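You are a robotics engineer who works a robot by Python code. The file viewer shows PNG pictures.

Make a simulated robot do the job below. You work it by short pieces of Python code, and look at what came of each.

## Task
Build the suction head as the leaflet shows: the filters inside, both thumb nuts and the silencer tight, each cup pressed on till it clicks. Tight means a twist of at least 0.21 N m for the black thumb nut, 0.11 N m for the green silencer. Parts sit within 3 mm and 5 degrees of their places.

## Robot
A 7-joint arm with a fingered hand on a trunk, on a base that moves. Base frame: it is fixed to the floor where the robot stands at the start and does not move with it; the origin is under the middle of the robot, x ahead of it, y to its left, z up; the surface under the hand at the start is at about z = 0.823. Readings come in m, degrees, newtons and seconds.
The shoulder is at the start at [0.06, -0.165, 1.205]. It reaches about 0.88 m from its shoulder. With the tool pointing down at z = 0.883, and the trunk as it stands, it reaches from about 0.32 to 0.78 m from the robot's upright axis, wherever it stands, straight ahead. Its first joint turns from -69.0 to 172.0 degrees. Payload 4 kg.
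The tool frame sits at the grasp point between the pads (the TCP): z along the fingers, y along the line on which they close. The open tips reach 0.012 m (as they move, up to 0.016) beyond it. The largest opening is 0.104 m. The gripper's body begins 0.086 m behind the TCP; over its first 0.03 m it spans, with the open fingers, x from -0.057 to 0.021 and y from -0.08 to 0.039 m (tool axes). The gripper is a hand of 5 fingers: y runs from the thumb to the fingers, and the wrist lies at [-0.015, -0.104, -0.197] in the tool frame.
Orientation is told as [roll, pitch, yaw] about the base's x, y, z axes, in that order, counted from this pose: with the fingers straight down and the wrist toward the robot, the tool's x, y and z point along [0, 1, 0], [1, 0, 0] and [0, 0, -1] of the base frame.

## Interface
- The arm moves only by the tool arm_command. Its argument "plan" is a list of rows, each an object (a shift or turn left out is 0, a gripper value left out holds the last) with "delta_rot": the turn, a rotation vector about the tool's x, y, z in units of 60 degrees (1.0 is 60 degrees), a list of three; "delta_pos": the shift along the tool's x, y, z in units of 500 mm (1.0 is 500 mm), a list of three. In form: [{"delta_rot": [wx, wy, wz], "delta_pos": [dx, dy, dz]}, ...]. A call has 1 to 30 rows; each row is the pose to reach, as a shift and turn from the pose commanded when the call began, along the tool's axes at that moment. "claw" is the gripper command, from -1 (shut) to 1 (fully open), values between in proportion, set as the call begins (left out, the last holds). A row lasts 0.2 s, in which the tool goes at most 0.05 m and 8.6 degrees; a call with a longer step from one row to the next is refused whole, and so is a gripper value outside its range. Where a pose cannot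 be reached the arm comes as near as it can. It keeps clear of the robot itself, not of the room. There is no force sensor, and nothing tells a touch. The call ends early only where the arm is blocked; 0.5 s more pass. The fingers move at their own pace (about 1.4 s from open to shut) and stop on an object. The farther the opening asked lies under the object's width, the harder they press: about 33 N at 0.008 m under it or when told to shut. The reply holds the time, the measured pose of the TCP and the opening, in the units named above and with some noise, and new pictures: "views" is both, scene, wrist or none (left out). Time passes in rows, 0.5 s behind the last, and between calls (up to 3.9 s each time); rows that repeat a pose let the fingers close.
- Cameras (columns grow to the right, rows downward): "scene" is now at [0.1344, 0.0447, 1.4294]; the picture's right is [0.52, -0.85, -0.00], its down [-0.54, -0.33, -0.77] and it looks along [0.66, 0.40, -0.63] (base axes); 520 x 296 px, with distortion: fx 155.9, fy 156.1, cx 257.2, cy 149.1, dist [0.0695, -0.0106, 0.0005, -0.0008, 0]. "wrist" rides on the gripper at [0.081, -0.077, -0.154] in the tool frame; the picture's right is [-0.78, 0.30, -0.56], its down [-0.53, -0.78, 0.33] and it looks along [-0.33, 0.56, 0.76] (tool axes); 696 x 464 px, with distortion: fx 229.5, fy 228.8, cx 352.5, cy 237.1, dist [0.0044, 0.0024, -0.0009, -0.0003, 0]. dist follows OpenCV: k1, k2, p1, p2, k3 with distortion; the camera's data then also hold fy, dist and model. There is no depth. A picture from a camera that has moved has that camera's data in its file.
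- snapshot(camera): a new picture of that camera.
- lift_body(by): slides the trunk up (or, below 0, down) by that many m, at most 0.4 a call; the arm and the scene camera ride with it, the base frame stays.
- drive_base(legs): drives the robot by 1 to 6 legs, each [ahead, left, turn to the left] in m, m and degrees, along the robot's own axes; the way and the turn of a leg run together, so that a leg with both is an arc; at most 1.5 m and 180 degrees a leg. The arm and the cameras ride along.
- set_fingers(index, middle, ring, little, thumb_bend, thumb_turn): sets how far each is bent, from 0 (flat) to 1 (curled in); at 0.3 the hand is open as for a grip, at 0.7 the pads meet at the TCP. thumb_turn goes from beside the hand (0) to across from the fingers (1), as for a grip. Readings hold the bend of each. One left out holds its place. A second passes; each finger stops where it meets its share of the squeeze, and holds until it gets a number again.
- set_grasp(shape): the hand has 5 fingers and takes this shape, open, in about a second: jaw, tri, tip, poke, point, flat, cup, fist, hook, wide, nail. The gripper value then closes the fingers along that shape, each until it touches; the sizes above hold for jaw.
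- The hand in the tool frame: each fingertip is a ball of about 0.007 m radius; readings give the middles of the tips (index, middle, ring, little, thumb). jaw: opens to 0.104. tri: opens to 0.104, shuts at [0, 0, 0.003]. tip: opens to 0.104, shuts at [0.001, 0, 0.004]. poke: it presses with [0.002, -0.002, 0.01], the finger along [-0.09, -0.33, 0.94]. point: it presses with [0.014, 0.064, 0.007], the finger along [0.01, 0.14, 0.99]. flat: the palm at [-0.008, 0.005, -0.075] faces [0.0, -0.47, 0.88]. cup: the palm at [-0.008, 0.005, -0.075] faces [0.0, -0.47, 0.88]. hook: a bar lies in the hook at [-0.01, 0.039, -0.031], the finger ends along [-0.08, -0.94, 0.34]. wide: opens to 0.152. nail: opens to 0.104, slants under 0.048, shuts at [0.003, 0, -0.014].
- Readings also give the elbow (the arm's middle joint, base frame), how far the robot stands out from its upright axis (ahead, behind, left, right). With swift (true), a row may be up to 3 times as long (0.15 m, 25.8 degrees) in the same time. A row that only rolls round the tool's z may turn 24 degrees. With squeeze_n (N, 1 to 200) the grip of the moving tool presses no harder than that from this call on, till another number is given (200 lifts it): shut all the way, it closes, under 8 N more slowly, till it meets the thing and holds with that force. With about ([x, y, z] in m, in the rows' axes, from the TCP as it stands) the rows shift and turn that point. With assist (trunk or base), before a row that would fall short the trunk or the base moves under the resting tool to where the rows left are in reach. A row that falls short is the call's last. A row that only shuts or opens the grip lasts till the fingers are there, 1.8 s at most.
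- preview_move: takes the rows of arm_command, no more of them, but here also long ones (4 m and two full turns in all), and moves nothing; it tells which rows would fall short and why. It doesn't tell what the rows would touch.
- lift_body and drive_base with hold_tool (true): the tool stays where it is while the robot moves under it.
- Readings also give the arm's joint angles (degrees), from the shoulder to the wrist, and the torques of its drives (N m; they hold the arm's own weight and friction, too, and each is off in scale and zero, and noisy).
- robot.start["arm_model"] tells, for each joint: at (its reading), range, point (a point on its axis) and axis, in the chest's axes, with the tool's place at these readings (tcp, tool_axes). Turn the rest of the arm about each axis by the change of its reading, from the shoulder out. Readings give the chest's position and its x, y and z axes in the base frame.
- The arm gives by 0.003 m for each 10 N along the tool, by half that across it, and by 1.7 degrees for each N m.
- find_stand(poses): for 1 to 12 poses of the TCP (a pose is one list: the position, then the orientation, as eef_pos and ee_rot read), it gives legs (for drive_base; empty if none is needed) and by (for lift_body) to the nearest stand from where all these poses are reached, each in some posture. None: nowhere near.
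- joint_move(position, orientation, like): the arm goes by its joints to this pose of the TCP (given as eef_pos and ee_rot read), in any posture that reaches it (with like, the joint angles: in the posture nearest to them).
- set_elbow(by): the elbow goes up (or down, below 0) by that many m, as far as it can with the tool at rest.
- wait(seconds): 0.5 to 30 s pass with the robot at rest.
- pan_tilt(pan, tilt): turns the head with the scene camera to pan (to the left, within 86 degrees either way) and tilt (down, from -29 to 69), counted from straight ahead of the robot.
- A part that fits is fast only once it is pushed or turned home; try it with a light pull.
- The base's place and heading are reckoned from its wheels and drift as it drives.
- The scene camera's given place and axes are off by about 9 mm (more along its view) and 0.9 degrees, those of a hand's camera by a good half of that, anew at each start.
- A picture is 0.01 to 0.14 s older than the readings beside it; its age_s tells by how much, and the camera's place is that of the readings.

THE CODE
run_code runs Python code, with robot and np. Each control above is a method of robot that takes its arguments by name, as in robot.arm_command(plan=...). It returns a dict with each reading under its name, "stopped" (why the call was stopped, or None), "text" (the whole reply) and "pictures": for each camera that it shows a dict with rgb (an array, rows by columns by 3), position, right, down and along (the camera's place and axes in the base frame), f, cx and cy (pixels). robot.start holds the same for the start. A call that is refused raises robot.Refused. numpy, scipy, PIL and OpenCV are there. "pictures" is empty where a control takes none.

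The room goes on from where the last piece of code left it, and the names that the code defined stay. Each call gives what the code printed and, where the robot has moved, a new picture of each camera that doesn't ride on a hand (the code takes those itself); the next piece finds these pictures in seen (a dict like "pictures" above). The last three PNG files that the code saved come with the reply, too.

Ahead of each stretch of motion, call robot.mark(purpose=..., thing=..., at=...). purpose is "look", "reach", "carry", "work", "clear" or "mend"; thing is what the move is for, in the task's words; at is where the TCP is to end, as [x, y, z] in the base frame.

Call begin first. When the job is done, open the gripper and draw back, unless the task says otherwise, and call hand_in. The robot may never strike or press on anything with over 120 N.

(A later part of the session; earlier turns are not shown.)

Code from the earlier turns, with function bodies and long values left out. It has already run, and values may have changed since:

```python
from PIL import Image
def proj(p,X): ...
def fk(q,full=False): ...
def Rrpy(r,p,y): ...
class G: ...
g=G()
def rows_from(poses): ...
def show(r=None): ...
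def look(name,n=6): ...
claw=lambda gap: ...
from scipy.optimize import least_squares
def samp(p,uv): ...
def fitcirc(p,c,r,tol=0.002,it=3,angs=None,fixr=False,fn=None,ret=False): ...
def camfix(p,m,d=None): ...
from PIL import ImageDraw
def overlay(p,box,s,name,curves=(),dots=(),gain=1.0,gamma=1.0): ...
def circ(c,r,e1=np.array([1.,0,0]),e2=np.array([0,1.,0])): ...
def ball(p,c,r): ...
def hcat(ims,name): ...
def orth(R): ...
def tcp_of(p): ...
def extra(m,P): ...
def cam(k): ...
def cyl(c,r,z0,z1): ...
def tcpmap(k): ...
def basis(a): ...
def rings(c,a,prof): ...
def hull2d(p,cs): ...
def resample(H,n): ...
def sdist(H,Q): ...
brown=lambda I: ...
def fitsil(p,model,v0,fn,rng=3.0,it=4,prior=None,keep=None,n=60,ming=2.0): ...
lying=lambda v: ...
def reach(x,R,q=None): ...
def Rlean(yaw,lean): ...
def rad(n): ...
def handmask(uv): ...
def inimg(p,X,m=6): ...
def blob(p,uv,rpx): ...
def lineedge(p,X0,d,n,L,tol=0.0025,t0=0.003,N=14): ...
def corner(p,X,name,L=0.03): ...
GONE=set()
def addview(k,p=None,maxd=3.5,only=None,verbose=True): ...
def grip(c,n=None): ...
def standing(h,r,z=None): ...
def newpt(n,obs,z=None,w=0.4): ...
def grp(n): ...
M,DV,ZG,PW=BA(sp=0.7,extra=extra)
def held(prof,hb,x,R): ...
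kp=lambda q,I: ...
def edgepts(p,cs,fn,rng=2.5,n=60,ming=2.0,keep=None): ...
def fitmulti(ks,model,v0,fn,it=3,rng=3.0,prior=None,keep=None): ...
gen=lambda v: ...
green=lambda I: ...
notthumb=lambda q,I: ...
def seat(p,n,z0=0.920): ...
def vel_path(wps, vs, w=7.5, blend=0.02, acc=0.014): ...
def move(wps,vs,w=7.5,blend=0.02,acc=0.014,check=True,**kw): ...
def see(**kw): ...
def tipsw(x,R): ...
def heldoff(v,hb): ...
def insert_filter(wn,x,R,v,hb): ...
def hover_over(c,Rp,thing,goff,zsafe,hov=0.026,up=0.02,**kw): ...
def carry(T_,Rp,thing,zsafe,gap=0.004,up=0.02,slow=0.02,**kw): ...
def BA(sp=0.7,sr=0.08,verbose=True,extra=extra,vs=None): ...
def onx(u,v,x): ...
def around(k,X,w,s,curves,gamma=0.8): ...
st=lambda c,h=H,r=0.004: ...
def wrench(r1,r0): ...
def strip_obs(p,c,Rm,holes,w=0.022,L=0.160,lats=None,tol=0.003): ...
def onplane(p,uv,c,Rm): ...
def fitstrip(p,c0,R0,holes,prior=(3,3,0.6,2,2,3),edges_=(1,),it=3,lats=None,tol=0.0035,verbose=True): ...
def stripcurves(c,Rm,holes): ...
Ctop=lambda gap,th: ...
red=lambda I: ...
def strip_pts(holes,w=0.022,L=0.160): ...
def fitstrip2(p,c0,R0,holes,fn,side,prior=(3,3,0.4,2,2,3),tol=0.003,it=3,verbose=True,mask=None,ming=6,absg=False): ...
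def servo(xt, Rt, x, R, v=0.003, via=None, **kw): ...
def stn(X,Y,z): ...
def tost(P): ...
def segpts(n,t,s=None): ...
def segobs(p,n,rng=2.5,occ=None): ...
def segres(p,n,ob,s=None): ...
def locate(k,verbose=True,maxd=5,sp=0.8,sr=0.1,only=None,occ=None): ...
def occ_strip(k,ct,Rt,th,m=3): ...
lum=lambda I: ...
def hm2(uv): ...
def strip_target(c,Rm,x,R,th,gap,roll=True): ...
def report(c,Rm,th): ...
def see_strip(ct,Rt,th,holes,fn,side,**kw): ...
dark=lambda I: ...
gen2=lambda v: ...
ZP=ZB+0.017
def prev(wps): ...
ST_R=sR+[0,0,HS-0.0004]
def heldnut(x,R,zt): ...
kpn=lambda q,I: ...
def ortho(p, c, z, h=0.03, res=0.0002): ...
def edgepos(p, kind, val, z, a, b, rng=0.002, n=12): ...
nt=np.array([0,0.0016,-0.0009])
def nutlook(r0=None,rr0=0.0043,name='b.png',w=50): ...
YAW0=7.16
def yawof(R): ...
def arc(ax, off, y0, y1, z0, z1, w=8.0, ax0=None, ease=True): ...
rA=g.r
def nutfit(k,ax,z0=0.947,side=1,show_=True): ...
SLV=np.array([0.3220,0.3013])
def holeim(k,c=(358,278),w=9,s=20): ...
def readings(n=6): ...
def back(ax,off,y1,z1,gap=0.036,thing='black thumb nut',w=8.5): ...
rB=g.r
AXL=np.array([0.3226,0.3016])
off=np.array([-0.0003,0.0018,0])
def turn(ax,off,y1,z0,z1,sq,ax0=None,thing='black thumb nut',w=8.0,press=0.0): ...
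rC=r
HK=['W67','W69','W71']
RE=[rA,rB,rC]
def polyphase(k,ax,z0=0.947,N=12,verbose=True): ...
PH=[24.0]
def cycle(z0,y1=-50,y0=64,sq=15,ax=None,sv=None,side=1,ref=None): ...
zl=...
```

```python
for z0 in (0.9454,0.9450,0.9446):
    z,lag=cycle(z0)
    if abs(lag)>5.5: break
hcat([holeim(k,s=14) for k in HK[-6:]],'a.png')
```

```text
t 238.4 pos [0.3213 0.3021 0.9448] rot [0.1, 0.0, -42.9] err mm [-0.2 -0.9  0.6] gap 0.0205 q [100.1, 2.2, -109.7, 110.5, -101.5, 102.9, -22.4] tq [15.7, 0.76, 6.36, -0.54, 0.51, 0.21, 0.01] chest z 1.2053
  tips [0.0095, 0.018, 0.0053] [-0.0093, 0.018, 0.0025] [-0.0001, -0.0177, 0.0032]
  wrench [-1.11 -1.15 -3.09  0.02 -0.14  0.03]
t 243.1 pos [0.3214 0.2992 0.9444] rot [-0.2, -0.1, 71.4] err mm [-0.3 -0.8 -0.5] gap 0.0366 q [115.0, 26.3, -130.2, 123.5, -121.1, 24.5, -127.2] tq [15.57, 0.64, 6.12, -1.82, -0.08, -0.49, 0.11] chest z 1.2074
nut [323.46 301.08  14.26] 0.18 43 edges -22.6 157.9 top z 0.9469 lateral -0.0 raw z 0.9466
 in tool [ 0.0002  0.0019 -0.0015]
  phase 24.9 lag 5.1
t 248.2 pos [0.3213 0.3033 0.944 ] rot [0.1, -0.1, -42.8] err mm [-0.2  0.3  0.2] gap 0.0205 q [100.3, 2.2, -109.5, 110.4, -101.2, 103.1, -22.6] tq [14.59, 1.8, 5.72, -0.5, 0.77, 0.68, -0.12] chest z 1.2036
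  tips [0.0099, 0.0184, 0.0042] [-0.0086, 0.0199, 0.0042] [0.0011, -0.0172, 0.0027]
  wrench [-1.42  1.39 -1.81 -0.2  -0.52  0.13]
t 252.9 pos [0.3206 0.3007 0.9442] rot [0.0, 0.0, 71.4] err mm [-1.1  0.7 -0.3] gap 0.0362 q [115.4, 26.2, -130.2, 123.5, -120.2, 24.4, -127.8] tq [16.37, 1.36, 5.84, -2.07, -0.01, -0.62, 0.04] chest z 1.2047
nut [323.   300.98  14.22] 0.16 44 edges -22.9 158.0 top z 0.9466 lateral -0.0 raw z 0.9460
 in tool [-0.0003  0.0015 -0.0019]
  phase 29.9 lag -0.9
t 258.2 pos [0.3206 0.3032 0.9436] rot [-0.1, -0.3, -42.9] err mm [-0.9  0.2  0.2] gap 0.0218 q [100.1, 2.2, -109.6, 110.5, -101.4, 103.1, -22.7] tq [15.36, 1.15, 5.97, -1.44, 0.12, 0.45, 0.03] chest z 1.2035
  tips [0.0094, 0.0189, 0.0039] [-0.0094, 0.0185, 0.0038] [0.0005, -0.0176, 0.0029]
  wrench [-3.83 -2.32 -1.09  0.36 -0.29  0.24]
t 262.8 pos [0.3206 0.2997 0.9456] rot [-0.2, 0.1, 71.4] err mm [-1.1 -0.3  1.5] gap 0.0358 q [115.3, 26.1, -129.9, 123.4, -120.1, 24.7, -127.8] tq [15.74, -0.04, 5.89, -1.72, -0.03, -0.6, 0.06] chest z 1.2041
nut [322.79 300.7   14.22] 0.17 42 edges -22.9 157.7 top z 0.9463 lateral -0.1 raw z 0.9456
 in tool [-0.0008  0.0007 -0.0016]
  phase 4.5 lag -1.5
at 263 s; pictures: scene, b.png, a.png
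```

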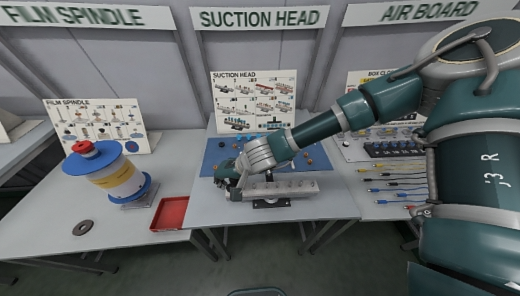

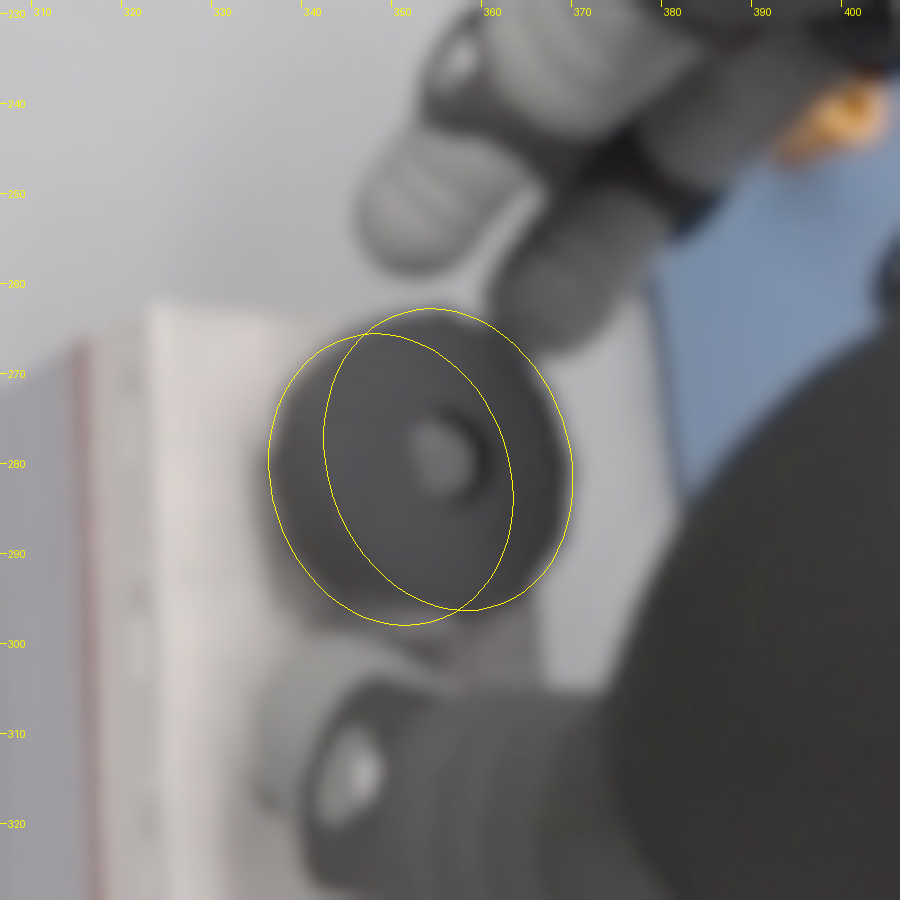

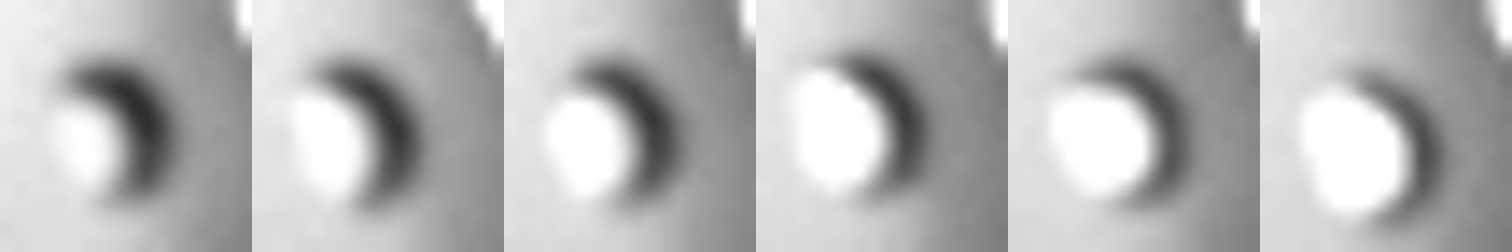

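```python
for z0 in (0.9442,0.9438,0.9435):
    z,lag=cycle(z0)
    if abs(lag)>5.5: break
hcat([holeim(k,s=14) for k in HK[-6:]],'a.png')
```

```text
t 268.2 pos [0.3232 0.3034 0.9435] rot [0.0, -0.3, -42.7] err mm [1.7 0.4 0.5] gap 0.0225 q [99.9, 2.2, -109.6, 110.4, -101.7, 103.2, -22.7] tq [15.16, 0.81, 6.31, -0.5, 0.7, 0.56, -0.03] chest z 1.2039
  tips [0.0084, 0.016, 0.0039] [-0.0098, 0.0179, 0.0036] [0.002, -0.0178, 0.0017]
  wrench [-0.59 -1.38 -2.88  0.25 -0.27  0.25]
t 273.0 pos [0.3216 0.3007 0.9427] rot [-0.2, 0.0, 71.1] err mm [-0.1  0.7 -1. ] gap 0.0386 q [114.8, 26.3, -129.9, 123.5, -121.3, 25.0, -126.9] tq [16.54, 0.18, 6.16, -1.59, 0.01, -0.55, 0.1] chest z 1.2045
nut [323.28 301.12  14.2 ] 0.18 44 edges -22.8 158.0 top z 0.9458 lateral -0.0 raw z 0.9454
 in tool [-0.0001  0.002  -0.0026]
  phase 10.9 lag 0.4
t 278.2 pos [0.3207 0.3044 0.9433] rot [-0.1, -0.2, -42.7] err mm [-0.8  1.4  0.7] gap 0.0207 q [99.3, 2.2, -109.7, 110.3, -102.2, 103.2, -22.6] tq [16.75, 2.5, 5.77, -0.81, 0.16, 0.62, 0.02] chest z 1.2077
  tips [0.0092, 0.0195, 0.0048] [-0.0092, 0.0191, 0.0027] [-0.0013, -0.0168, 0.003]
  wrench [-3.13  3.83 -4.43 -0.7  -0.15 -0.35]
t 282.8 pos [0.3206 0.2999 0.942 ] rot [0.0, 0.2, 71.3] err mm [-1.1 -0.1 -1.3] gap 0.0363 q [115.0, 26.2, -129.9, 123.3, -120.1, 24.8, -127.9] tq [15.94, 1.52, 5.81, -1.78, -0.14, -0.57, 0.13] chest z 1.2043
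nut [322.85 300.84  14.22] 0.2 46 edges -22.8 157.9 top z 0.9453 lateral -0.0 raw z 0.9448
 in tool [ 0.0002  0.0009 -0.0018]
  phase 25.1 lag 8.2
at 283 s; pictures: scene, b.png, a.png
```

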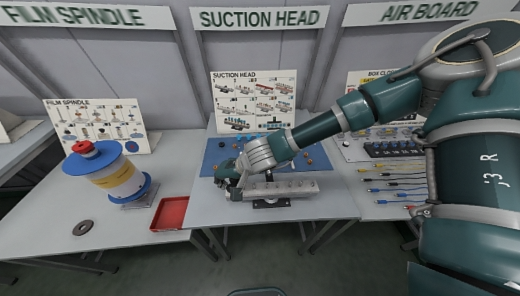

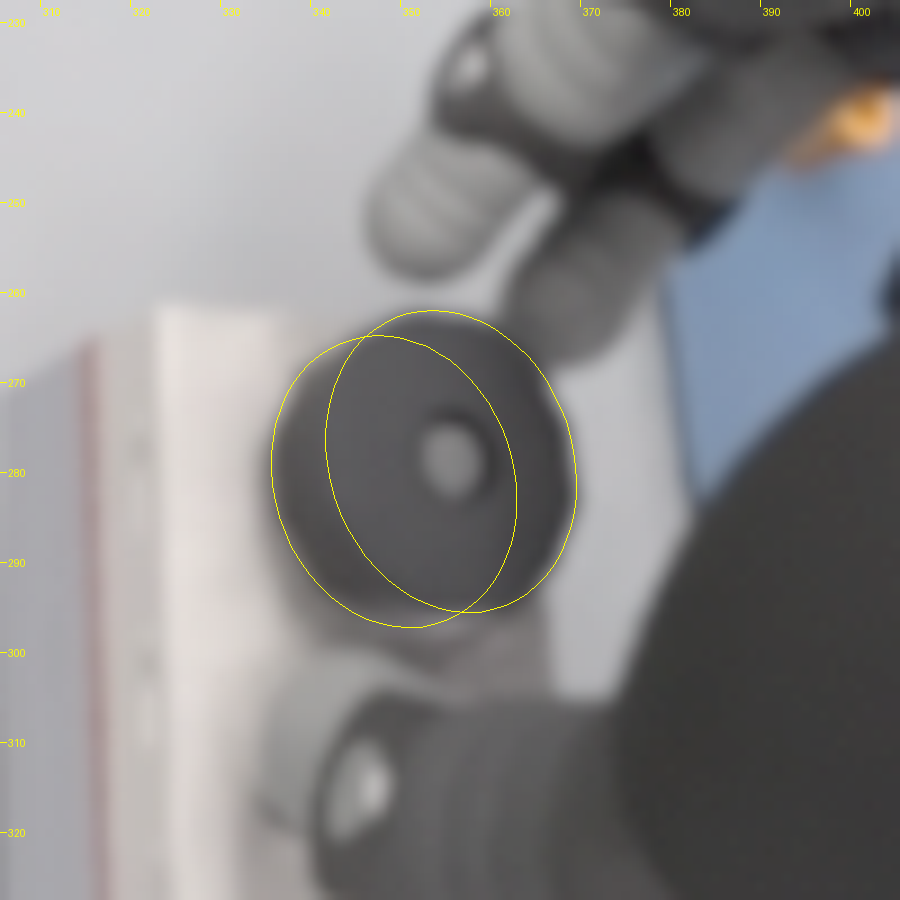

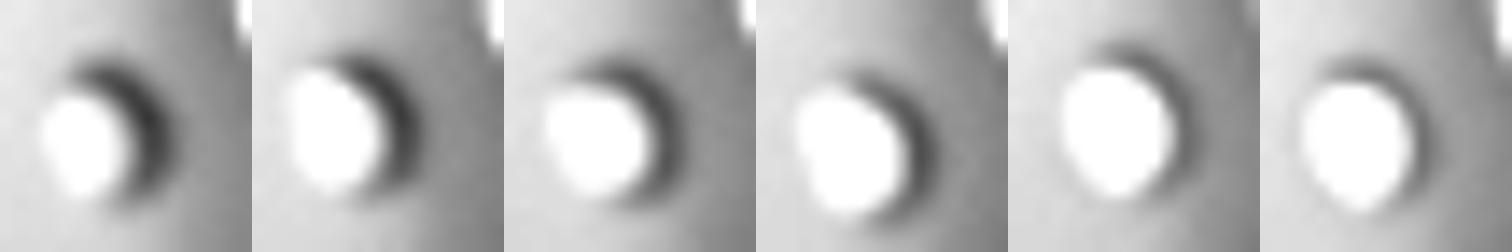

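```python
r=turn(AXL,off,-50,0.9435,0.9430,15,press=0.0005); print('  wrench',wrench(r,RE[-1])); RE.append(r)
print(np.mean([q['joint torques'] for q in RE[3:-1]],0).round(2),np.std([q['joint torques'] for q in RE[3:-1]],0).round(2))
p,x,R=see(); z,cc=nutfit(g.k,SLV,z0=0.944); polyphase(g.k,SLV,z0=0.944)
```

```text
t 288.0 pos [0.3215 0.3052 0.9428] rot [0.2, 0.0, -42.1] err mm [0.  2.2 0.3] gap 0.0187 q [99.7, 2.4, -109.5, 110.8, -102.4, 103.0, -22.9] tq [15.92, 2.27, 5.1, 0.1, 1.66, 1.07, 0.16] chest z 1.2058
  tips [0.0102, 0.0162, 0.004] [-0.008, 0.0201, 0.0039] [-0.0044, -0.0166, 0.002]
  wrench [ 4.56  0.82 -0.9   0.53 -0.09  0.66]
[15.38  1.2   5.73 -0.39  0.66  0.46 -0.05] [0.86 0.61 0.62 0.55 0.35 0.24 0.07]
W82 n 11 {'matN': 0.0, 'matL': 0.4, 'matR': -0.0, 'tableN': -0.4} sd [0.36 0.34 0.34] TCP [0.323  0.3046 0.9428] vs cmd [1.5 1.6 0.3] rot [-0.07 -0.18  0.92]
nut [323.13 301.53  14.22] 0.13 29 edges -21.3 158.2 top z 0.9432 lateral 0.3 raw z 0.9438
 in tool [-0.0026  0.0026 -0.0003]
W82 phase 25.6 cost min/max 1.88 3.32
at 288 s; pictures: scene, b.png
```

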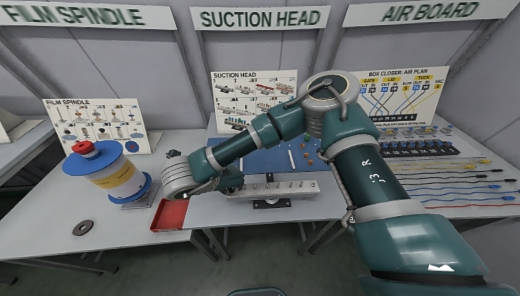

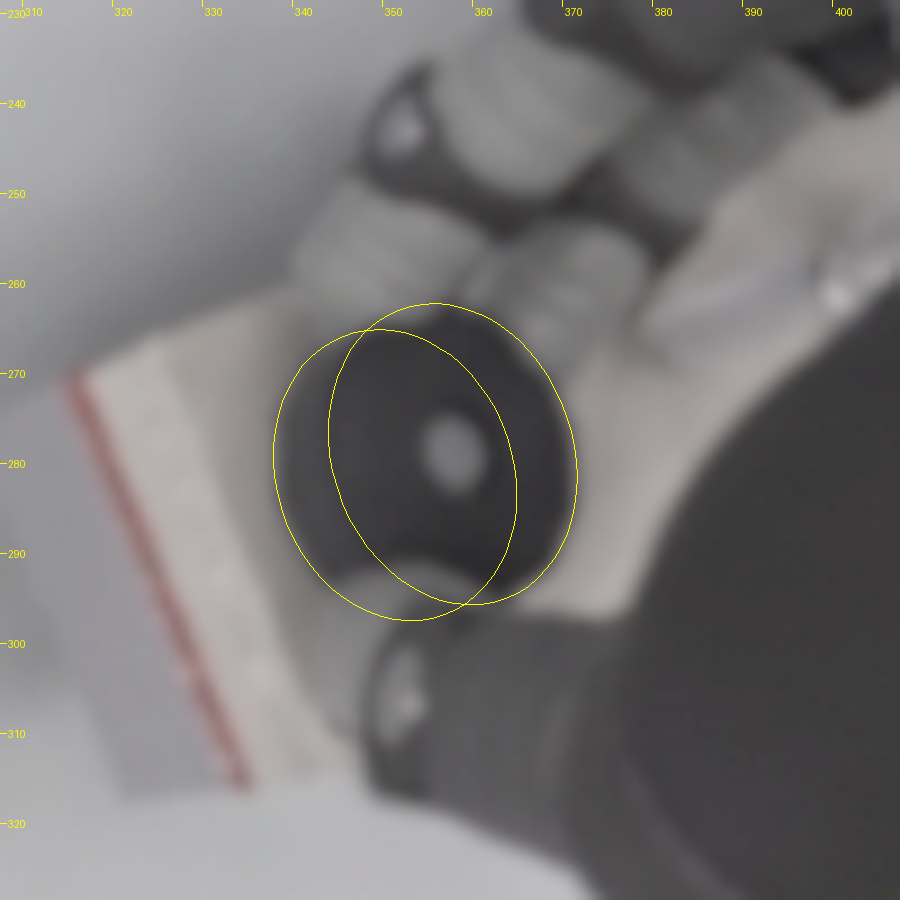

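```python
ref=dict(RE[-2]); ref['joint torques']=np.mean([q['joint torques'] for q in RE[3:-1]],0)
sd=np.std([q['joint torques'] for q in RE[3:-1]],0)
def wrenchW(r1,tq0,sd,free=(0,1,2,5),offs=np.zeros(3)):
    q=np.array(r1['joint angles']); xx,RR,P,A=fk(q,True); dt=np.array(r1['joint torques'])-np.array(tq0)
    xx=xx+RR@offs
    J=np.vstack([np.cross(A,xx-P).T,A.T]).T[:,list(free)]
    W=J/sd[:,None]; s=np.linalg.lstsq(W,-dt/sd,rcond=None)[0]; return s.round(2),np.sqrt(np.diag(np.linalg.inv(W.T@W))).round(2)
nz=np.array([0.45,0.4,0.3,0.25,0.1,0.08,0.06])
print(wrenchW(r,ref['joint torques'],nz)); print(wrenchW(r,ref['joint torques'],nz,free=(0,1,2,3,4,5)))
for q in RE[3:-1]: print(wrenchW(q,ref['joint torques'],nz)[0],q['ee_rot'])
xx,RR,P,A=fk(np.array(r['joint angles']),True); print(A.round(2)); print((P-xx).round(3))
```

```text
(array([ 3.1 ,  2.88, -1.64,  0.45]), array([0.48, 0.38, 0.76, 0.07]))
(array([ 2.53,  4.15, -2.47, -0.32, -0.23,  0.39]), array([0.73, 1.34, 0.92, 0.3 , 0.18, 0.14]))
[2.63 1.47 0.63 0.06] [0.2, -0.3, -43.1]
[-0.76 -0.24  3.48  0.07] [0.1, -0.2, -43.1]
[ 1.53  1.31 -0.48 -0.08] [-0.1, -0.3, -43.0]
[ 1.   -2.74 -1.55 -0.03] [-0.1, -0.4, -43.1]
[-0.24  1.64  0.35 -0.04] [-0.2, -0.2, -42.8]
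[-0.05 -1.63 -0.63  0.04] [0.1, 0.0, -42.9]
[ 0.06  1.11  0.1  -0.03] [0.1, -0.1, -42.8]
[-2.52 -0.78  0.35 -0.  ] [-0.1, -0.3, -42.9]
[ 0.58 -0.26 -1.41  0.04] [0.0, -0.3, -42.7]
[-2.26  0.13 -0.79 -0.03] [-0.1, -0.2, -42.7]
[[ 0.   -1.    0.  ]
 [ 0.17 -0.   -0.99]
 [ 0.98 -0.04  0.17]
 [-0.15  0.34  0.93]
 [-0.26  0.89 -0.36]
 [-0.9  -0.36 -0.24]
 [ 0.4  -0.46 -0.79]]
[[-0.353 -0.157  0.26 ]
 [-0.353 -0.227  0.261]
 [-0.253 -0.231  0.278]
 [-0.017 -0.222  0.312]
 [-0.024 -0.124  0.276]
 [-0.081  0.07   0.196]
 [-0.059  0.045  0.153]]
at 288 s; pictures: none, as the robot has not moved
```

```python
robot.mark(purpose='clear',thing='black thumb nut',at=(g.x+[0,0,0.03]).round(4).tolist())
grip(claw(0.043))
print(GONE)
Rp=Rrpy(0,0,17); goff=np.array([0,0.0012,-0.0007])
r=hover_over(PW['nut1'],Rp,'black thumb nut',goff,0.995,hov=0.026,up=0.025)
p,x,R=see()
c,rr,res,n=fitcirc(p,PW['nut1'],0.0043,tol=0.002); print('hole',c,rr,res,n)
tp=tipsw(x,R); T_=c-Rp@goff
cv=[(circ(c,0.0043),'yellow'),(circ(c,0.0143),'yellow')]+[(ball(p,t+T_-x,0.007),'red') for t in (tp[0],tp[1],tp[4])]
around(g.k,c,70,7,cv,gamma=0.7).save('b.png')
Image.fromarray(p['rgb']).resize((1392,928),Image.BICUBIC).save('a.png')
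```

```text
grip t 289.7 gap 0.0435 tips [0.0092, 0.0283, 0.004] [-0.0089, 0.0287, 0.0039] [-0.0007, -0.0303, 0.0027] tq [16.89, 1.44, 6.14, -1.56, -0.09, 0.49, 0.04]
{'gas1', 'plFL', 'st2', 'gasNR', 'plFR', 'well3', 'plR', 'st4', 'st5', 'st6', 'f1', 'plNR', 'plL', 'nut2', 'gasFR', 'st3', 'gasNL', 'gasL', 'f2', 'gas2', 'well2', 'st1', 'gasR', 'well1', 'f3', 'plNL', 'gasFL', 'gas3'}
t 295.2 pos [0.595  0.4048 0.8955] rot [-0.1, 0.1, 16.8] err mm [-0.3 -0.3 -1.1] gap 0.0435 q [88.3, -1.1, -110.5, 54.0, -112.8, 49.5, -118.7] tq [22.94, 1.32, 5.25, -2.39, -0.39, -0.42, 0.14] chest z 1.2049
W83 n 3 {'matL': 0.1} sd [0.53 0.35 0.44] TCP [0.5969 0.4042 0.8955] vs cmd [ 1.6 -0.9 -1.2] rot [-0.03  0.14 -0.13]
hole [0.5965 0.4055 0.8713] 0.0039436516157782845 0.0644098850002032 48
at 295 s; pictures: scene, b.png, a.png
```

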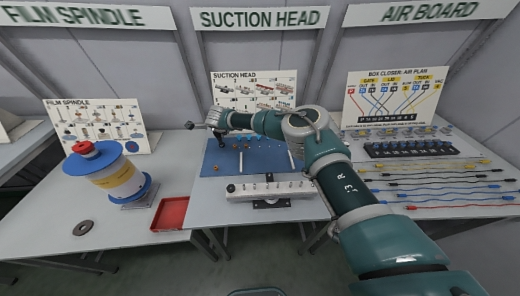

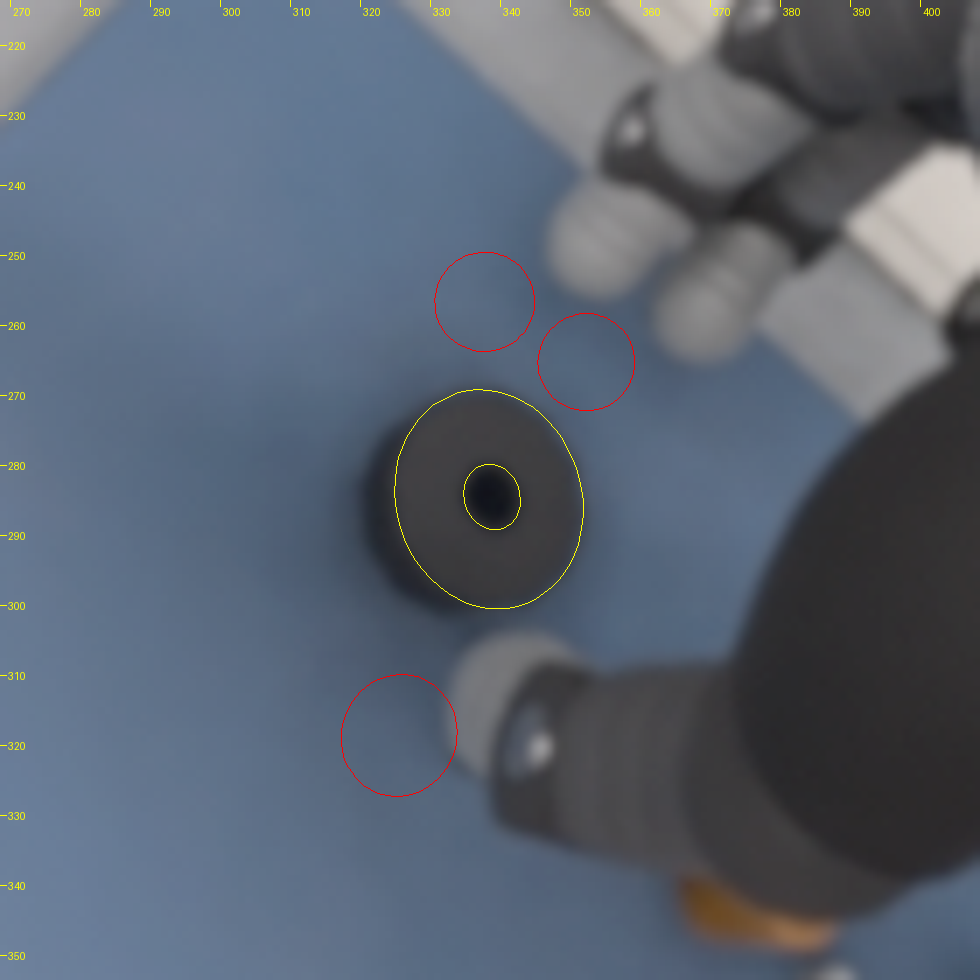

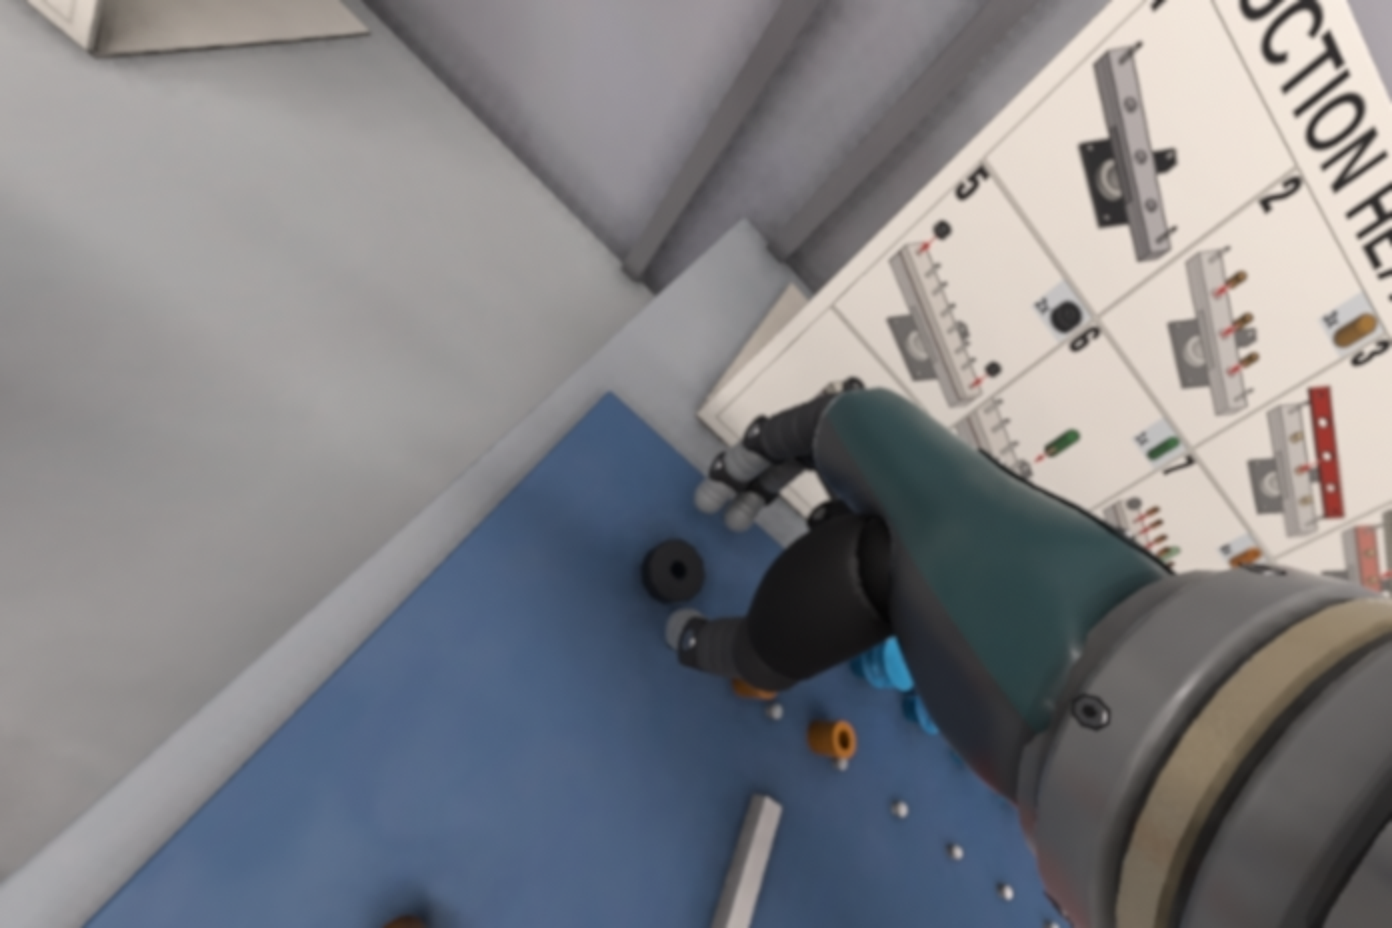

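```python
r=servo(T_,Rp,x,R,v=0.006)
grip(-1,15)
p,x,R=see(); GONE.add('nut1')
c,rr,res,n=fitcirc(p,np.r_[(x+R@nt)[:2],0.8712],0.0043,tol=0.002); print('hole',c,rr,res,n,'tool',R.T@(c-x)); nt=R.T@(c-x)
around(g.k,c,50,9,[(circ(c,0.0043),'yellow'),(circ(c,0.0143),'yellow')],gamma=0.7).save('b.png')
print(robot.start['arm_model'])
```

```text
t 296.9 pos [0.5931 0.406  0.8713] rot [-0.1, 0.1, 16.8] err mm [-0.7 -0.1 -0.5] gap 0.0435 q [84.8, -1.3, -108.4, 52.6, -116.7, 49.3, -118.6] tq [22.2, 0.21, 5.68, -1.98, -0.2, -0.61, 0.08] chest z 1.2035
grip t 298.6 gap 0.0231 tips [0.0077, 0.0163, 0.0032] [-0.0091, 0.0177, 0.0031] [0.0002, -0.0175, 0.0017] tq [22.56, 0.31, 5.53, -2.11, -0.24, -0.55, 0.07]
W84 n 2 {'matL': 0.2} sd [0.47 0.31 0.6 ] TCP [0.5983 0.4059 0.8655] vs cmd [ 4.5 -0.2 -6.3] rot [-0.14  0.36 -0.23]
hole [0.5967 0.4053 0.8712] 0.003763660697968666 0.08395527584970433 48 tool [-0.0001 -0.0017 -0.0057]
{'at': [76.51, 70.8, -58.02, 114.98, -110.74, 81.55, -138.82], 'range': [[-66.0, 170.0], [-23.0, 147.0], [-147.0, 147.0], [2.0, 144.0], [-164.0, 164.0], [-115.0, 115.0], [-172.0, 172.0]], 'point': [[0.0576, -0.0909, 0.0003], [0.0576, -0.1609, 0.0006], [0.0902, -0.2572, -0.0068], [0.1844, -0.4764, -0.0176], [0.2677, -0.4243, 0.0176], [0.4162, -0.2823, 0.0892], [0.4494, -0.2825, 0.0453]], 'axis': [[0.0, -1.0, 0.0034], [-0.2313, -0.0033, -0.9729], [0.3199, -0.9446, -0.0728], [-0.2905, -0.171, 0.9415], [0.6823, 0.6528, 0.3291], [-0.5245, 0.7507, -0.4016], [0.604, -0.0044, -0.797]], 'slides': [False, False, False, False, False, False, False], 'tcp': [0.5211, -0.2684, -0.1079], 'tool_axes': [[0.0004, 1.0, -0.0052], [1.0, -0.0003, 0.0027], [0.0027, -0.0052, -1.0]]}
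at 299 s; pictures: scene, b.png
```

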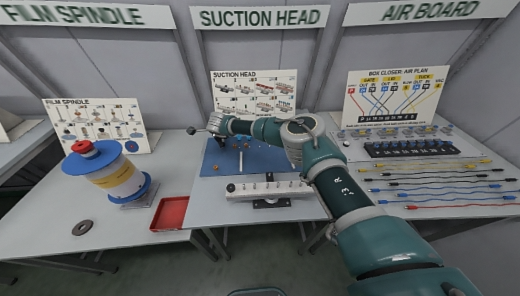

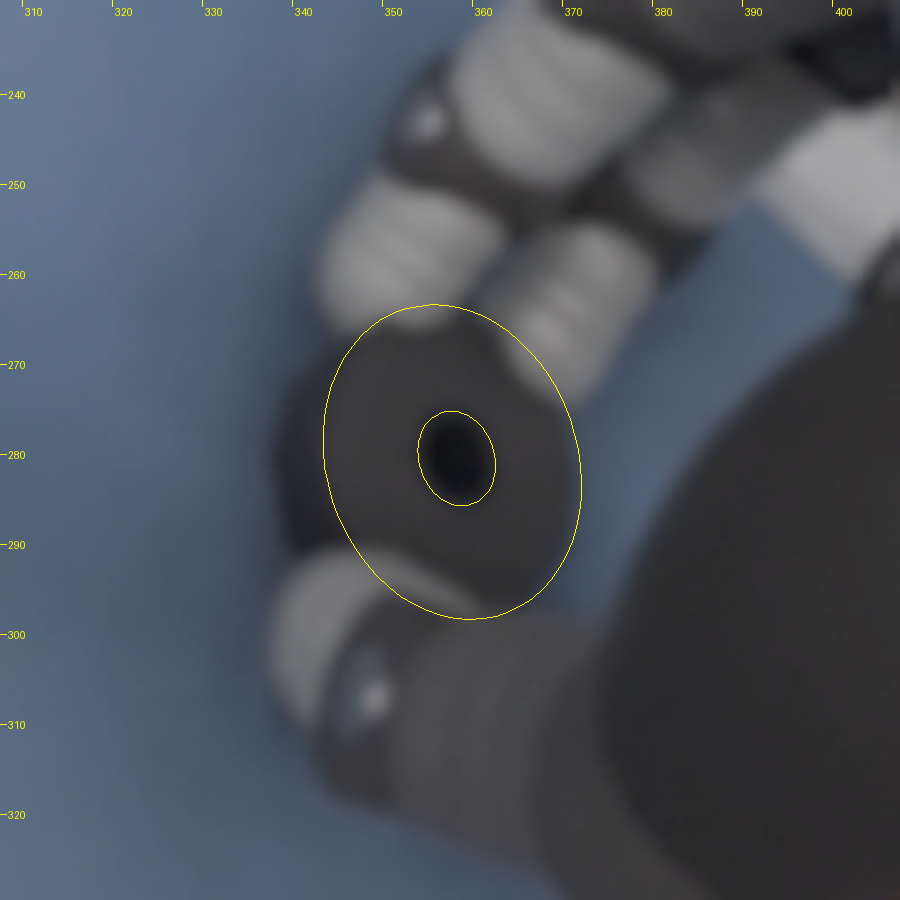

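```python
DV[g.k]=np.zeros(6); x,R=locate(g.k); p=cam(g.k)
c,rr,res,n=fitcirc(p,np.r_[(x+R@np.array([-0.002,0.001,0]))[:2],0.8712],0.0043,tol=0.002); print('hole',c,rr,res,n,'tool',R.T@(c-x)); nt=R.T@(c-x)
v,res,n=fitsil(p,heldnut(x,R,nt[2]),[nt[0]*1e3,nt[1]*1e3,0,0,14.2],dark,prior=[2,2,5,5,0.3],keep=lambda q,I:min(np.linalg.norm(q-proj(p,t)[0]) for t in [tipsw(x,R)[i] for i in (0,1,4)])>11); print(v,res,n)
for yw in (30,35,40,45,50,60):
    Rt=Rrpy(0,0,YAW0+yw); Tt=np.r_[ST_R[:2],0.947]
    t=robot.preview_move(plan=rows_from([(g.x+[0,0,0.12],g.R),(np.r_[Tt[:2],0.99],Rt),(Tt,Rt)]))['text']; print(yw,t[:260].replace('\n',' | '))
```

```text
W84 n 1 {'matL': 0.1} sd [0.74 0.34 0.79] TCP [0.5935 0.4049 0.8711] vs cmd [-0.3 -1.1 -0.7] rot [-0.19  0.43 -0.26]
hole [0.5956 0.4021 0.8712] 0.00390268068408699 0.08710659559404174 48 tool [-0.0033  0.0012 -0.0001]
[-3.3213  1.2211  0.3574 -3.2081 14.5312] 0.06918437177571946 28
30 every row is in reach | fingertips at the last pose, as now bent (base frame): [[0.366, 0.036, 0.945], [0.378, 0.024, 0.945], [0.367, -0.004, 1.008], [0.373, -0.013, 1.014], [0.343, 0.009, 0.946]]
35 every row is in reach | fingertips at the last pose, as now bent (base frame): [[0.364, 0.036, 0.945], [0.377, 0.025, 0.945], [0.369, -0.003, 1.008], [0.376, -0.012, 1.014], [0.344, 0.008, 0.946]]
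40 would fall short: row 2, 3 (row 2: joint 7 at its end (1 is at the shoulder); short by 0.01 m and 1.0 degrees; another posture of the arm reaches the last pose; with assist the robot looks for a place from which the rows are in reach) | fingertips at the last po
45 would fall short: row 2, 3 (row 2: joint 7 at its end (1 is at the shoulder); short by 0.035 m and 3.0 degrees; another posture of the arm reaches the last pose; with assist the robot looks for a place from which the rows are in reach) | fingertips at the last p
50 would fall short: row 2, 3 (row 2: joint 7 at its end (1 is at the shoulder); short by 0.061 m and 6.0 degrees; another posture of the arm reaches the last pose; with assist the robot looks for a place from which the rows are in reach) | fingertips at the last p
60 would fall short: row 2, 3 (row 2: joint 7 at its end (1 is at the shoulder); short by 0.107 m and 12.0 degrees; another posture of the arm reaches the last pose; with assist the robot looks for a place from which the rows are in reach) | fingertips at the last
at 299 s; pictures: scene
```

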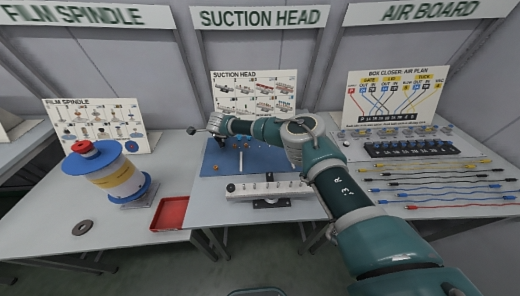

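```python
Rn=Rrpy(0,0,YAW0+33)
T_=np.array(ST_R)+[0,0,0.006]-Rn@nt
robot.mark(purpose='carry',thing='black thumb nut',at=T_.round(4).tolist())
H=T_+[0,0,0.030]
r=move([(g.x+[0,0,0.016],g.R),(np.r_[g.x[:2],1.0],g.R),(np.r_[H[:2],1.0],Rn),(H,Rn)],[0.008,0.025,0.045,0.012],blend=[0.001,0.05,0.02])
p,x,R=see()
c,rr,res,n=fitcirc(p,x+R@nt,0.0043,tol=0.003); print('hole',c,rr,res,n,'tool',R.T@(c-x)); nt=R.T@(c-x)
keepf=lambda q,I:min(np.linalg.norm(q-proj(p,t)[0]) for t in [tipsw(x,R)[i] for i in (0,1,4)])>11
v,res,n=fitsil(p,heldnut(x,R,nt[2]),[nt[0]*1e3,nt[1]*1e3,0,0,14.2],dark,prior=[2,2,5,5,0.3],keep=keepf); print(v,res,n,r['fingertips'])
cv=[(circ(c,0.0043),'yellow')]+heldnut(x,R,nt[2])(v)+[(circ(np.array(ST_R),0.004),'red'),(circ(np.r_[ST_R[:2],ZP],0.004),'red')]
around(g.k,c,60,8,cv,gamma=0.7).save('b.png')
Image.fromarray(p['rgb']).resize((1392,928),Image.BICUBIC).save('a.png')
```

```text
t 303.3 pos [0.3552 0.0215 0.9803] rot [0.2, 0.3, 40.2] err mm [ 0.4 -0.3  1.3] gap 0.0226 q [104.0, 87.3, -109.7, 133.2, -103.6, 50.0, -162.8] tq [8.49, -1.23, 6.77, 0.23, 0.15, -0.76, 0.0] chest z 1.2052
W85 n 7 {'baseN': 0.1, 'baseL': -0.1, 'baseR': -1.1, 'tabF': 0.1, 'matN': 0.3, 'matL': -0.0, 'tableN': -0.2, 'bodyNb': -0.4} sd [0.43 0.61 0.52] TCP [0.3543 0.022  0.9815] vs cmd [-0.5  0.2  2.6] rot [-0.13  0.43  0.  ]
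hole [0.358  0.0203 0.9816] 0.0038813273052848893 0.05809022049937246 48 tool [-0.0038  0.0017 -0.0001]
[-3.7476  1.8819 -1.071  -3.7053 14.3079] 0.094109340549835 28 [[0.0089, 0.015, 0.0032], [-0.0085, 0.0185, 0.0028], [-0.0257, -0.0044, -0.0664], [-0.0362, -0.0048, -0.0715], [-0.0006, -0.0178, 0.0014]]
at 303 s; pictures: scene, b.png, a.png
```

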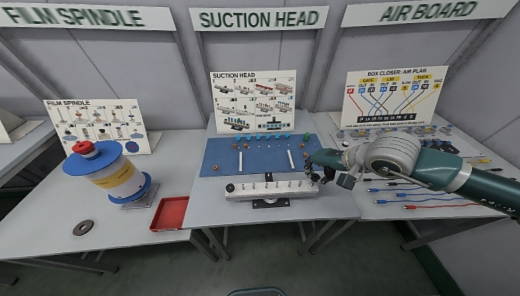

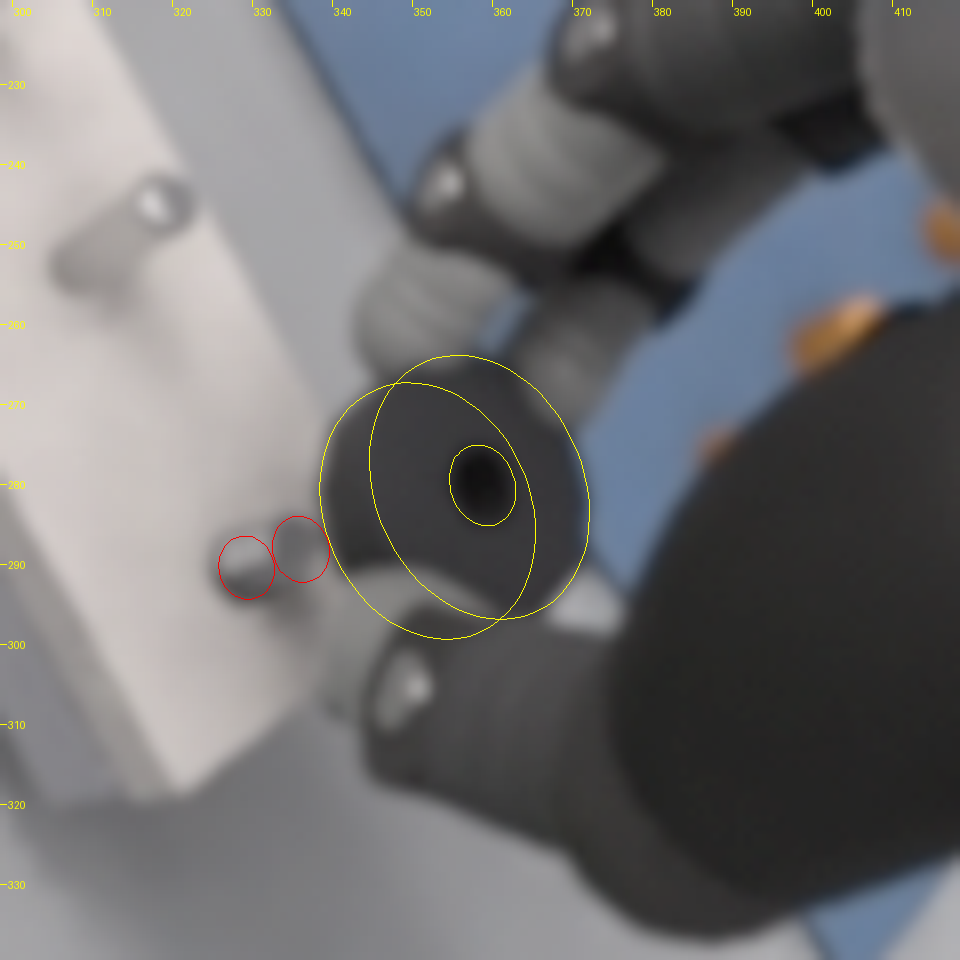

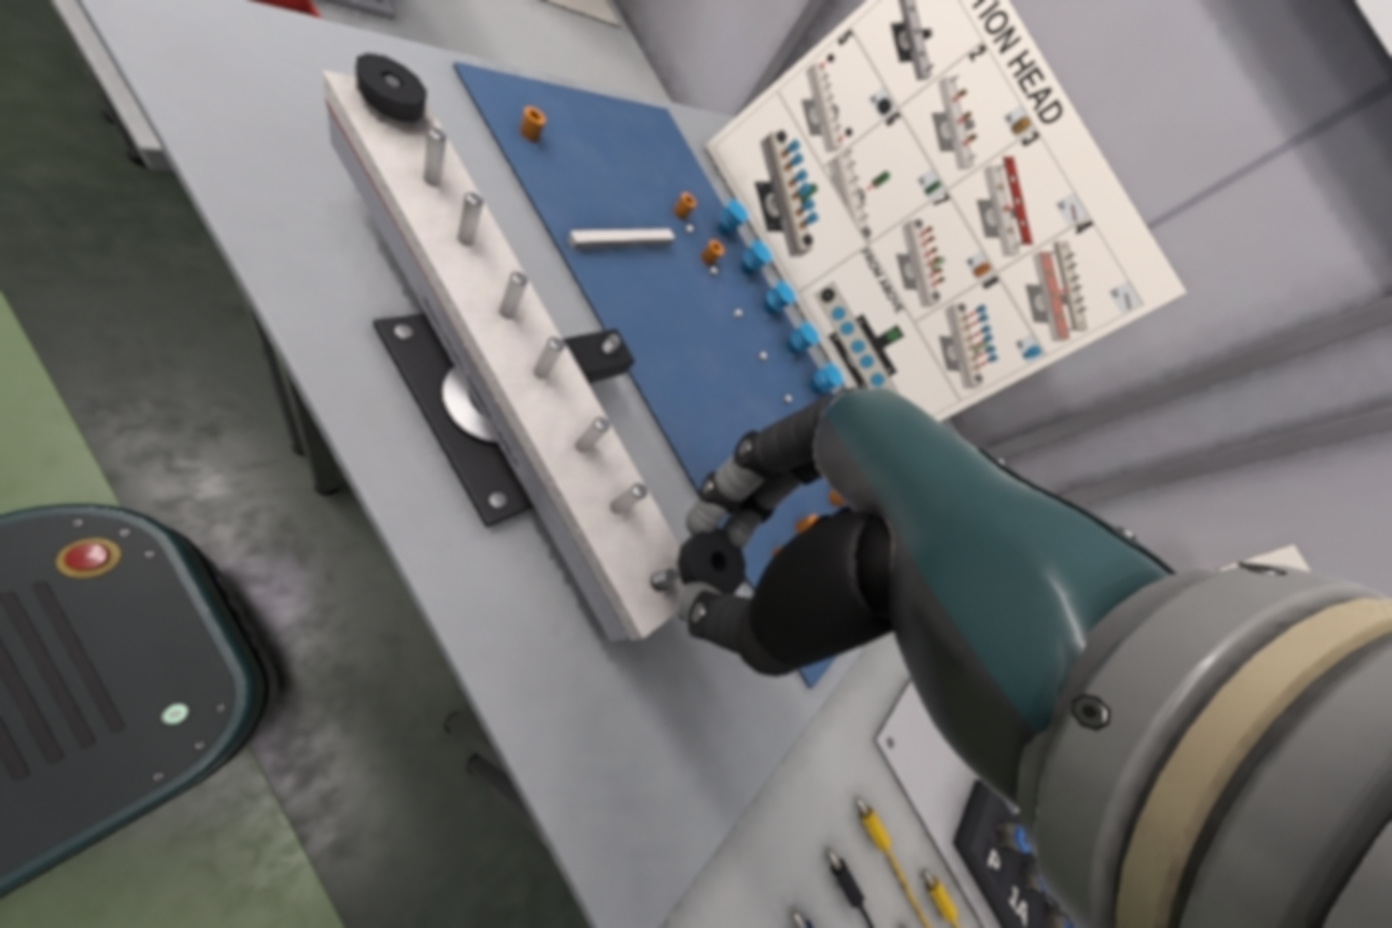

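```python
def edgepts(p,curves,fn,keep,n=140,rng=2,ming=4):
    P,Nn=resample(hull2d(p,curves),n); t=np.linspace(-rng,rng,25)
    I=samp(p,(P[:,None,:]+t[None,:,None]*Nn[:,None,:]).reshape(-1,2)).reshape(len(P),25,3); Gd=-np.gradient(fn(I),axis=1)/(t[1]-t[0]); Q=[]
    for i in range(len(P)):
        j=np.argmax(Gd[i])
        if j in(0,24) or Gd[i,j]<ming: continue
        a,b,c=Gd[i,j-1:j+2]; q=P[i]+(t[j]+0.5*(a-c)/(a-2*b+c-1e-9)*(t[1]-t[0]))*Nn[i]
        if keep(q,I[i]): Q.append(q)
    return np.array(Q)
def tiltfit(k,nt,tips):
    p=cam(k); x,R=tcpmap(k)
    keep=lambda q,I:min(np.linalg.norm(q-proj(p,x+R@np.array(t))[0]) for t in tips)>11
    c,rr,res,n=fitcirc(p,x+R@nt,0.0043,tol=0.002); n0=R.T@(c-x)
    Q=edgepts(p,heldnut(x,R,n0[2])([n0[0]*1e3,n0[1]*1e3,0,-1,14.2]),dark,keep); out=[]
    for ph in np.arange(0,30,2.):
        an=np.radians(ph+np.arange(13)*30)
        def m(u):
            a=np.array([np.radians(u[0]),np.radians(u[1]),1]); a/=np.linalg.norm(a); e1=np.cross([0,1,0],a); e1/=np.linalg.norm(e1); e2=np.cross(a,e1)
            return [x+(n0+h*a+u[2]*1e-3*(np.cos(an)[:,None]*e1+np.sin(an)[:,None]*e2))@R.T for h in (0,0.0098)]
        s=least_squares(lambda u:np.r_[sdist(hull2d(p,m(u)),Q),u[:2]/20,(u[2]-14.5)/0.3],[0,0,14.5],loss='cauchy',f_scale=0.3); out.append((s.cost,ph,*s.x))
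    out=np.array(out); print(k,n0,len(Q),out[np.argsort(out[:,0])[:3]].round(2))
    return Q
Q=tiltfit(g.k,nt,[r['fingertips'][i] for i in (0,1,4)])
tiltfit('W62',np.array([0,0.0017,-0.0009]),[[0.008,0.0189,0.0039],[-0.0084,0.0185,0.0036],[0,-0.0175,0.0026]])
tiltfit('W61',np.array([0,0.0017,-0.0009]),[[0.008,0.0189,0.0039],[-0.0084,0.0185,0.0036],[0,-0.0175,0.0026]])
p=cam(g.k)
print((edgepos(p,'Y',-0.0223,ZP,-0.10,-0.155)*1000).round(1),(edgepos(p,'X',-0.1606,ZP,-0.019,-0.003,n=6)*1000).round(1))
im=Image.fromarray(np.clip(ortho(p,ST_R,ST_R[2],h=0.015,res=0.0001)*1.3,0,255).astype(np.uint8)).resize((602,602)); d=ImageDraw.Draw(im); d.ellipse([301-80,301-80,301+80,301+80],outline='red')
im2=Image.fromarray(np.clip(ortho(cam('W61'),np.r_[SLV,0],ST_R[2],h=0.015,res=0.0001)*1.3,0,255).astype(np.uint8)).resize((602,602)); d=ImageDraw.Draw(im2); d.ellipse([301-80,301-80,301+80,301+80],outline='red')
hcat([im,im2],'b.png')
```

```text
W85 [-0.0038  0.0017 -0.0001] 64 [[ 0.72  6.   -0.82 -1.81 14.58]
 [ 0.78  8.   -0.72 -1.37 14.57]
 [ 0.87  4.   -0.71 -1.37 14.59]]
W62 [ 0.      0.0016 -0.0009] 63 [[ 0.61 24.   -0.52 -2.02 14.5 ]
 [ 0.65 26.   -0.62 -2.63 14.5 ]
 [ 0.68 22.   -0.38 -1.22 14.51]]
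W61 [ 0.0001  0.0017 -0.0009] 68 [[ 0.44 26.   -1.19 -4.95 14.55]
 [ 0.48 24.   -1.1  -3.83 14.54]
 [ 0.56 28.   -1.23 -5.87 14.56]]
[-22.5 -22.8 -22.7 -22.7 -22.8 -22.8 -22.7 -22.6 -22.8 -22.5 -22.9 -22.8] [-160.  -159.9 -160.  -160.1 -159.9 -159.8]
at 303 s; pictures: b.png
```

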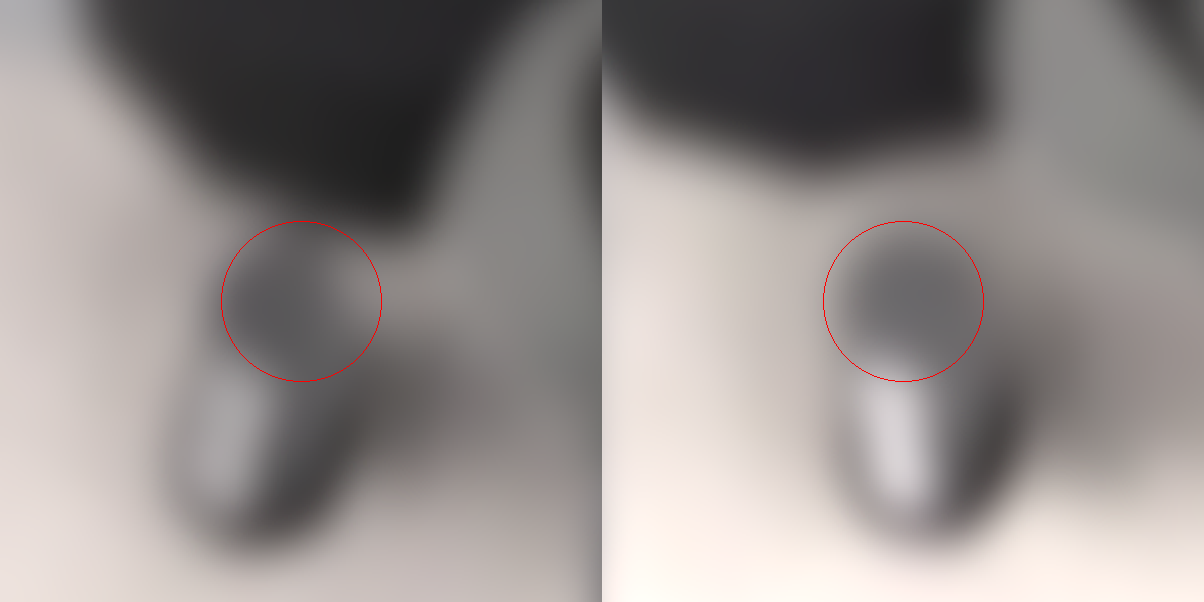

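```python
nt=np.array([-0.0035,0.0014,-0.0007]); SRV=np.array([0.3576,0.0206])
stv=np.r_[SRV,0.9431]
xt=stv+[0,0,0.016]-Rn@nt
r=servo(xt,Rn,x,R,v=0.006,via=-0.012)
p,x,R=see()
c,rr,res,n=fitcirc(p,x+R@nt,0.0043,tol=0.002); print('hole',c,rr,res,n,'tool',R.T@(c-x))
print(np.median(edgepos(p,'Y',-0.0223,ZP,-0.10,-0.155)*1000).round(1),(edgepos(p,'X',-0.1606,ZP,-0.019,-0.003,n=6)*1000).round(1))
cv=[(circ(c,0.0043),'yellow'),(circ(c,0.0143),'yellow'),(circ(np.r_[c[:2],ZP],0.004),'red')]
around(g.k,c,50,9,cv,gamma=0.7).save('b.png')
```

```text
t 305.5 pos [0.3549 0.0225 0.9571] rot [-0.3, -0.4, 40.3] err mm [0.2 0.4 1.3] gap 0.0209 q [100.5, 86.9, -111.6, 133.1, -109.4, 45.7, -160.6] tq [9.05, -1.22, 6.63, 0.64, -0.03, -0.74, 0.11] chest z 1.2052
W86 n 7 {'baseN': 0.3, 'baseL': -0.9, 'tabF': 0.0, 'tabR': 0.3, 'matN': 0.3, 'matL': 0.1, 'tableN': -0.4, 'bodyNb': -0.2} sd [0.34 0.49 0.64] TCP [0.3551 0.0215 0.9574] vs cmd [ 0.3 -0.6  1.6] rot [-0.04 -0.    0.08]
hole [0.3577 0.0196 0.9582] 0.003984735920522313 0.06782084165007136 48 tool [-0.0032  0.0008 -0.0007]
-22.5 [-161.1 -161.1 -159.3 -159.6 -162.6 -162.6]
at 306 s; pictures: scene, b.png
```

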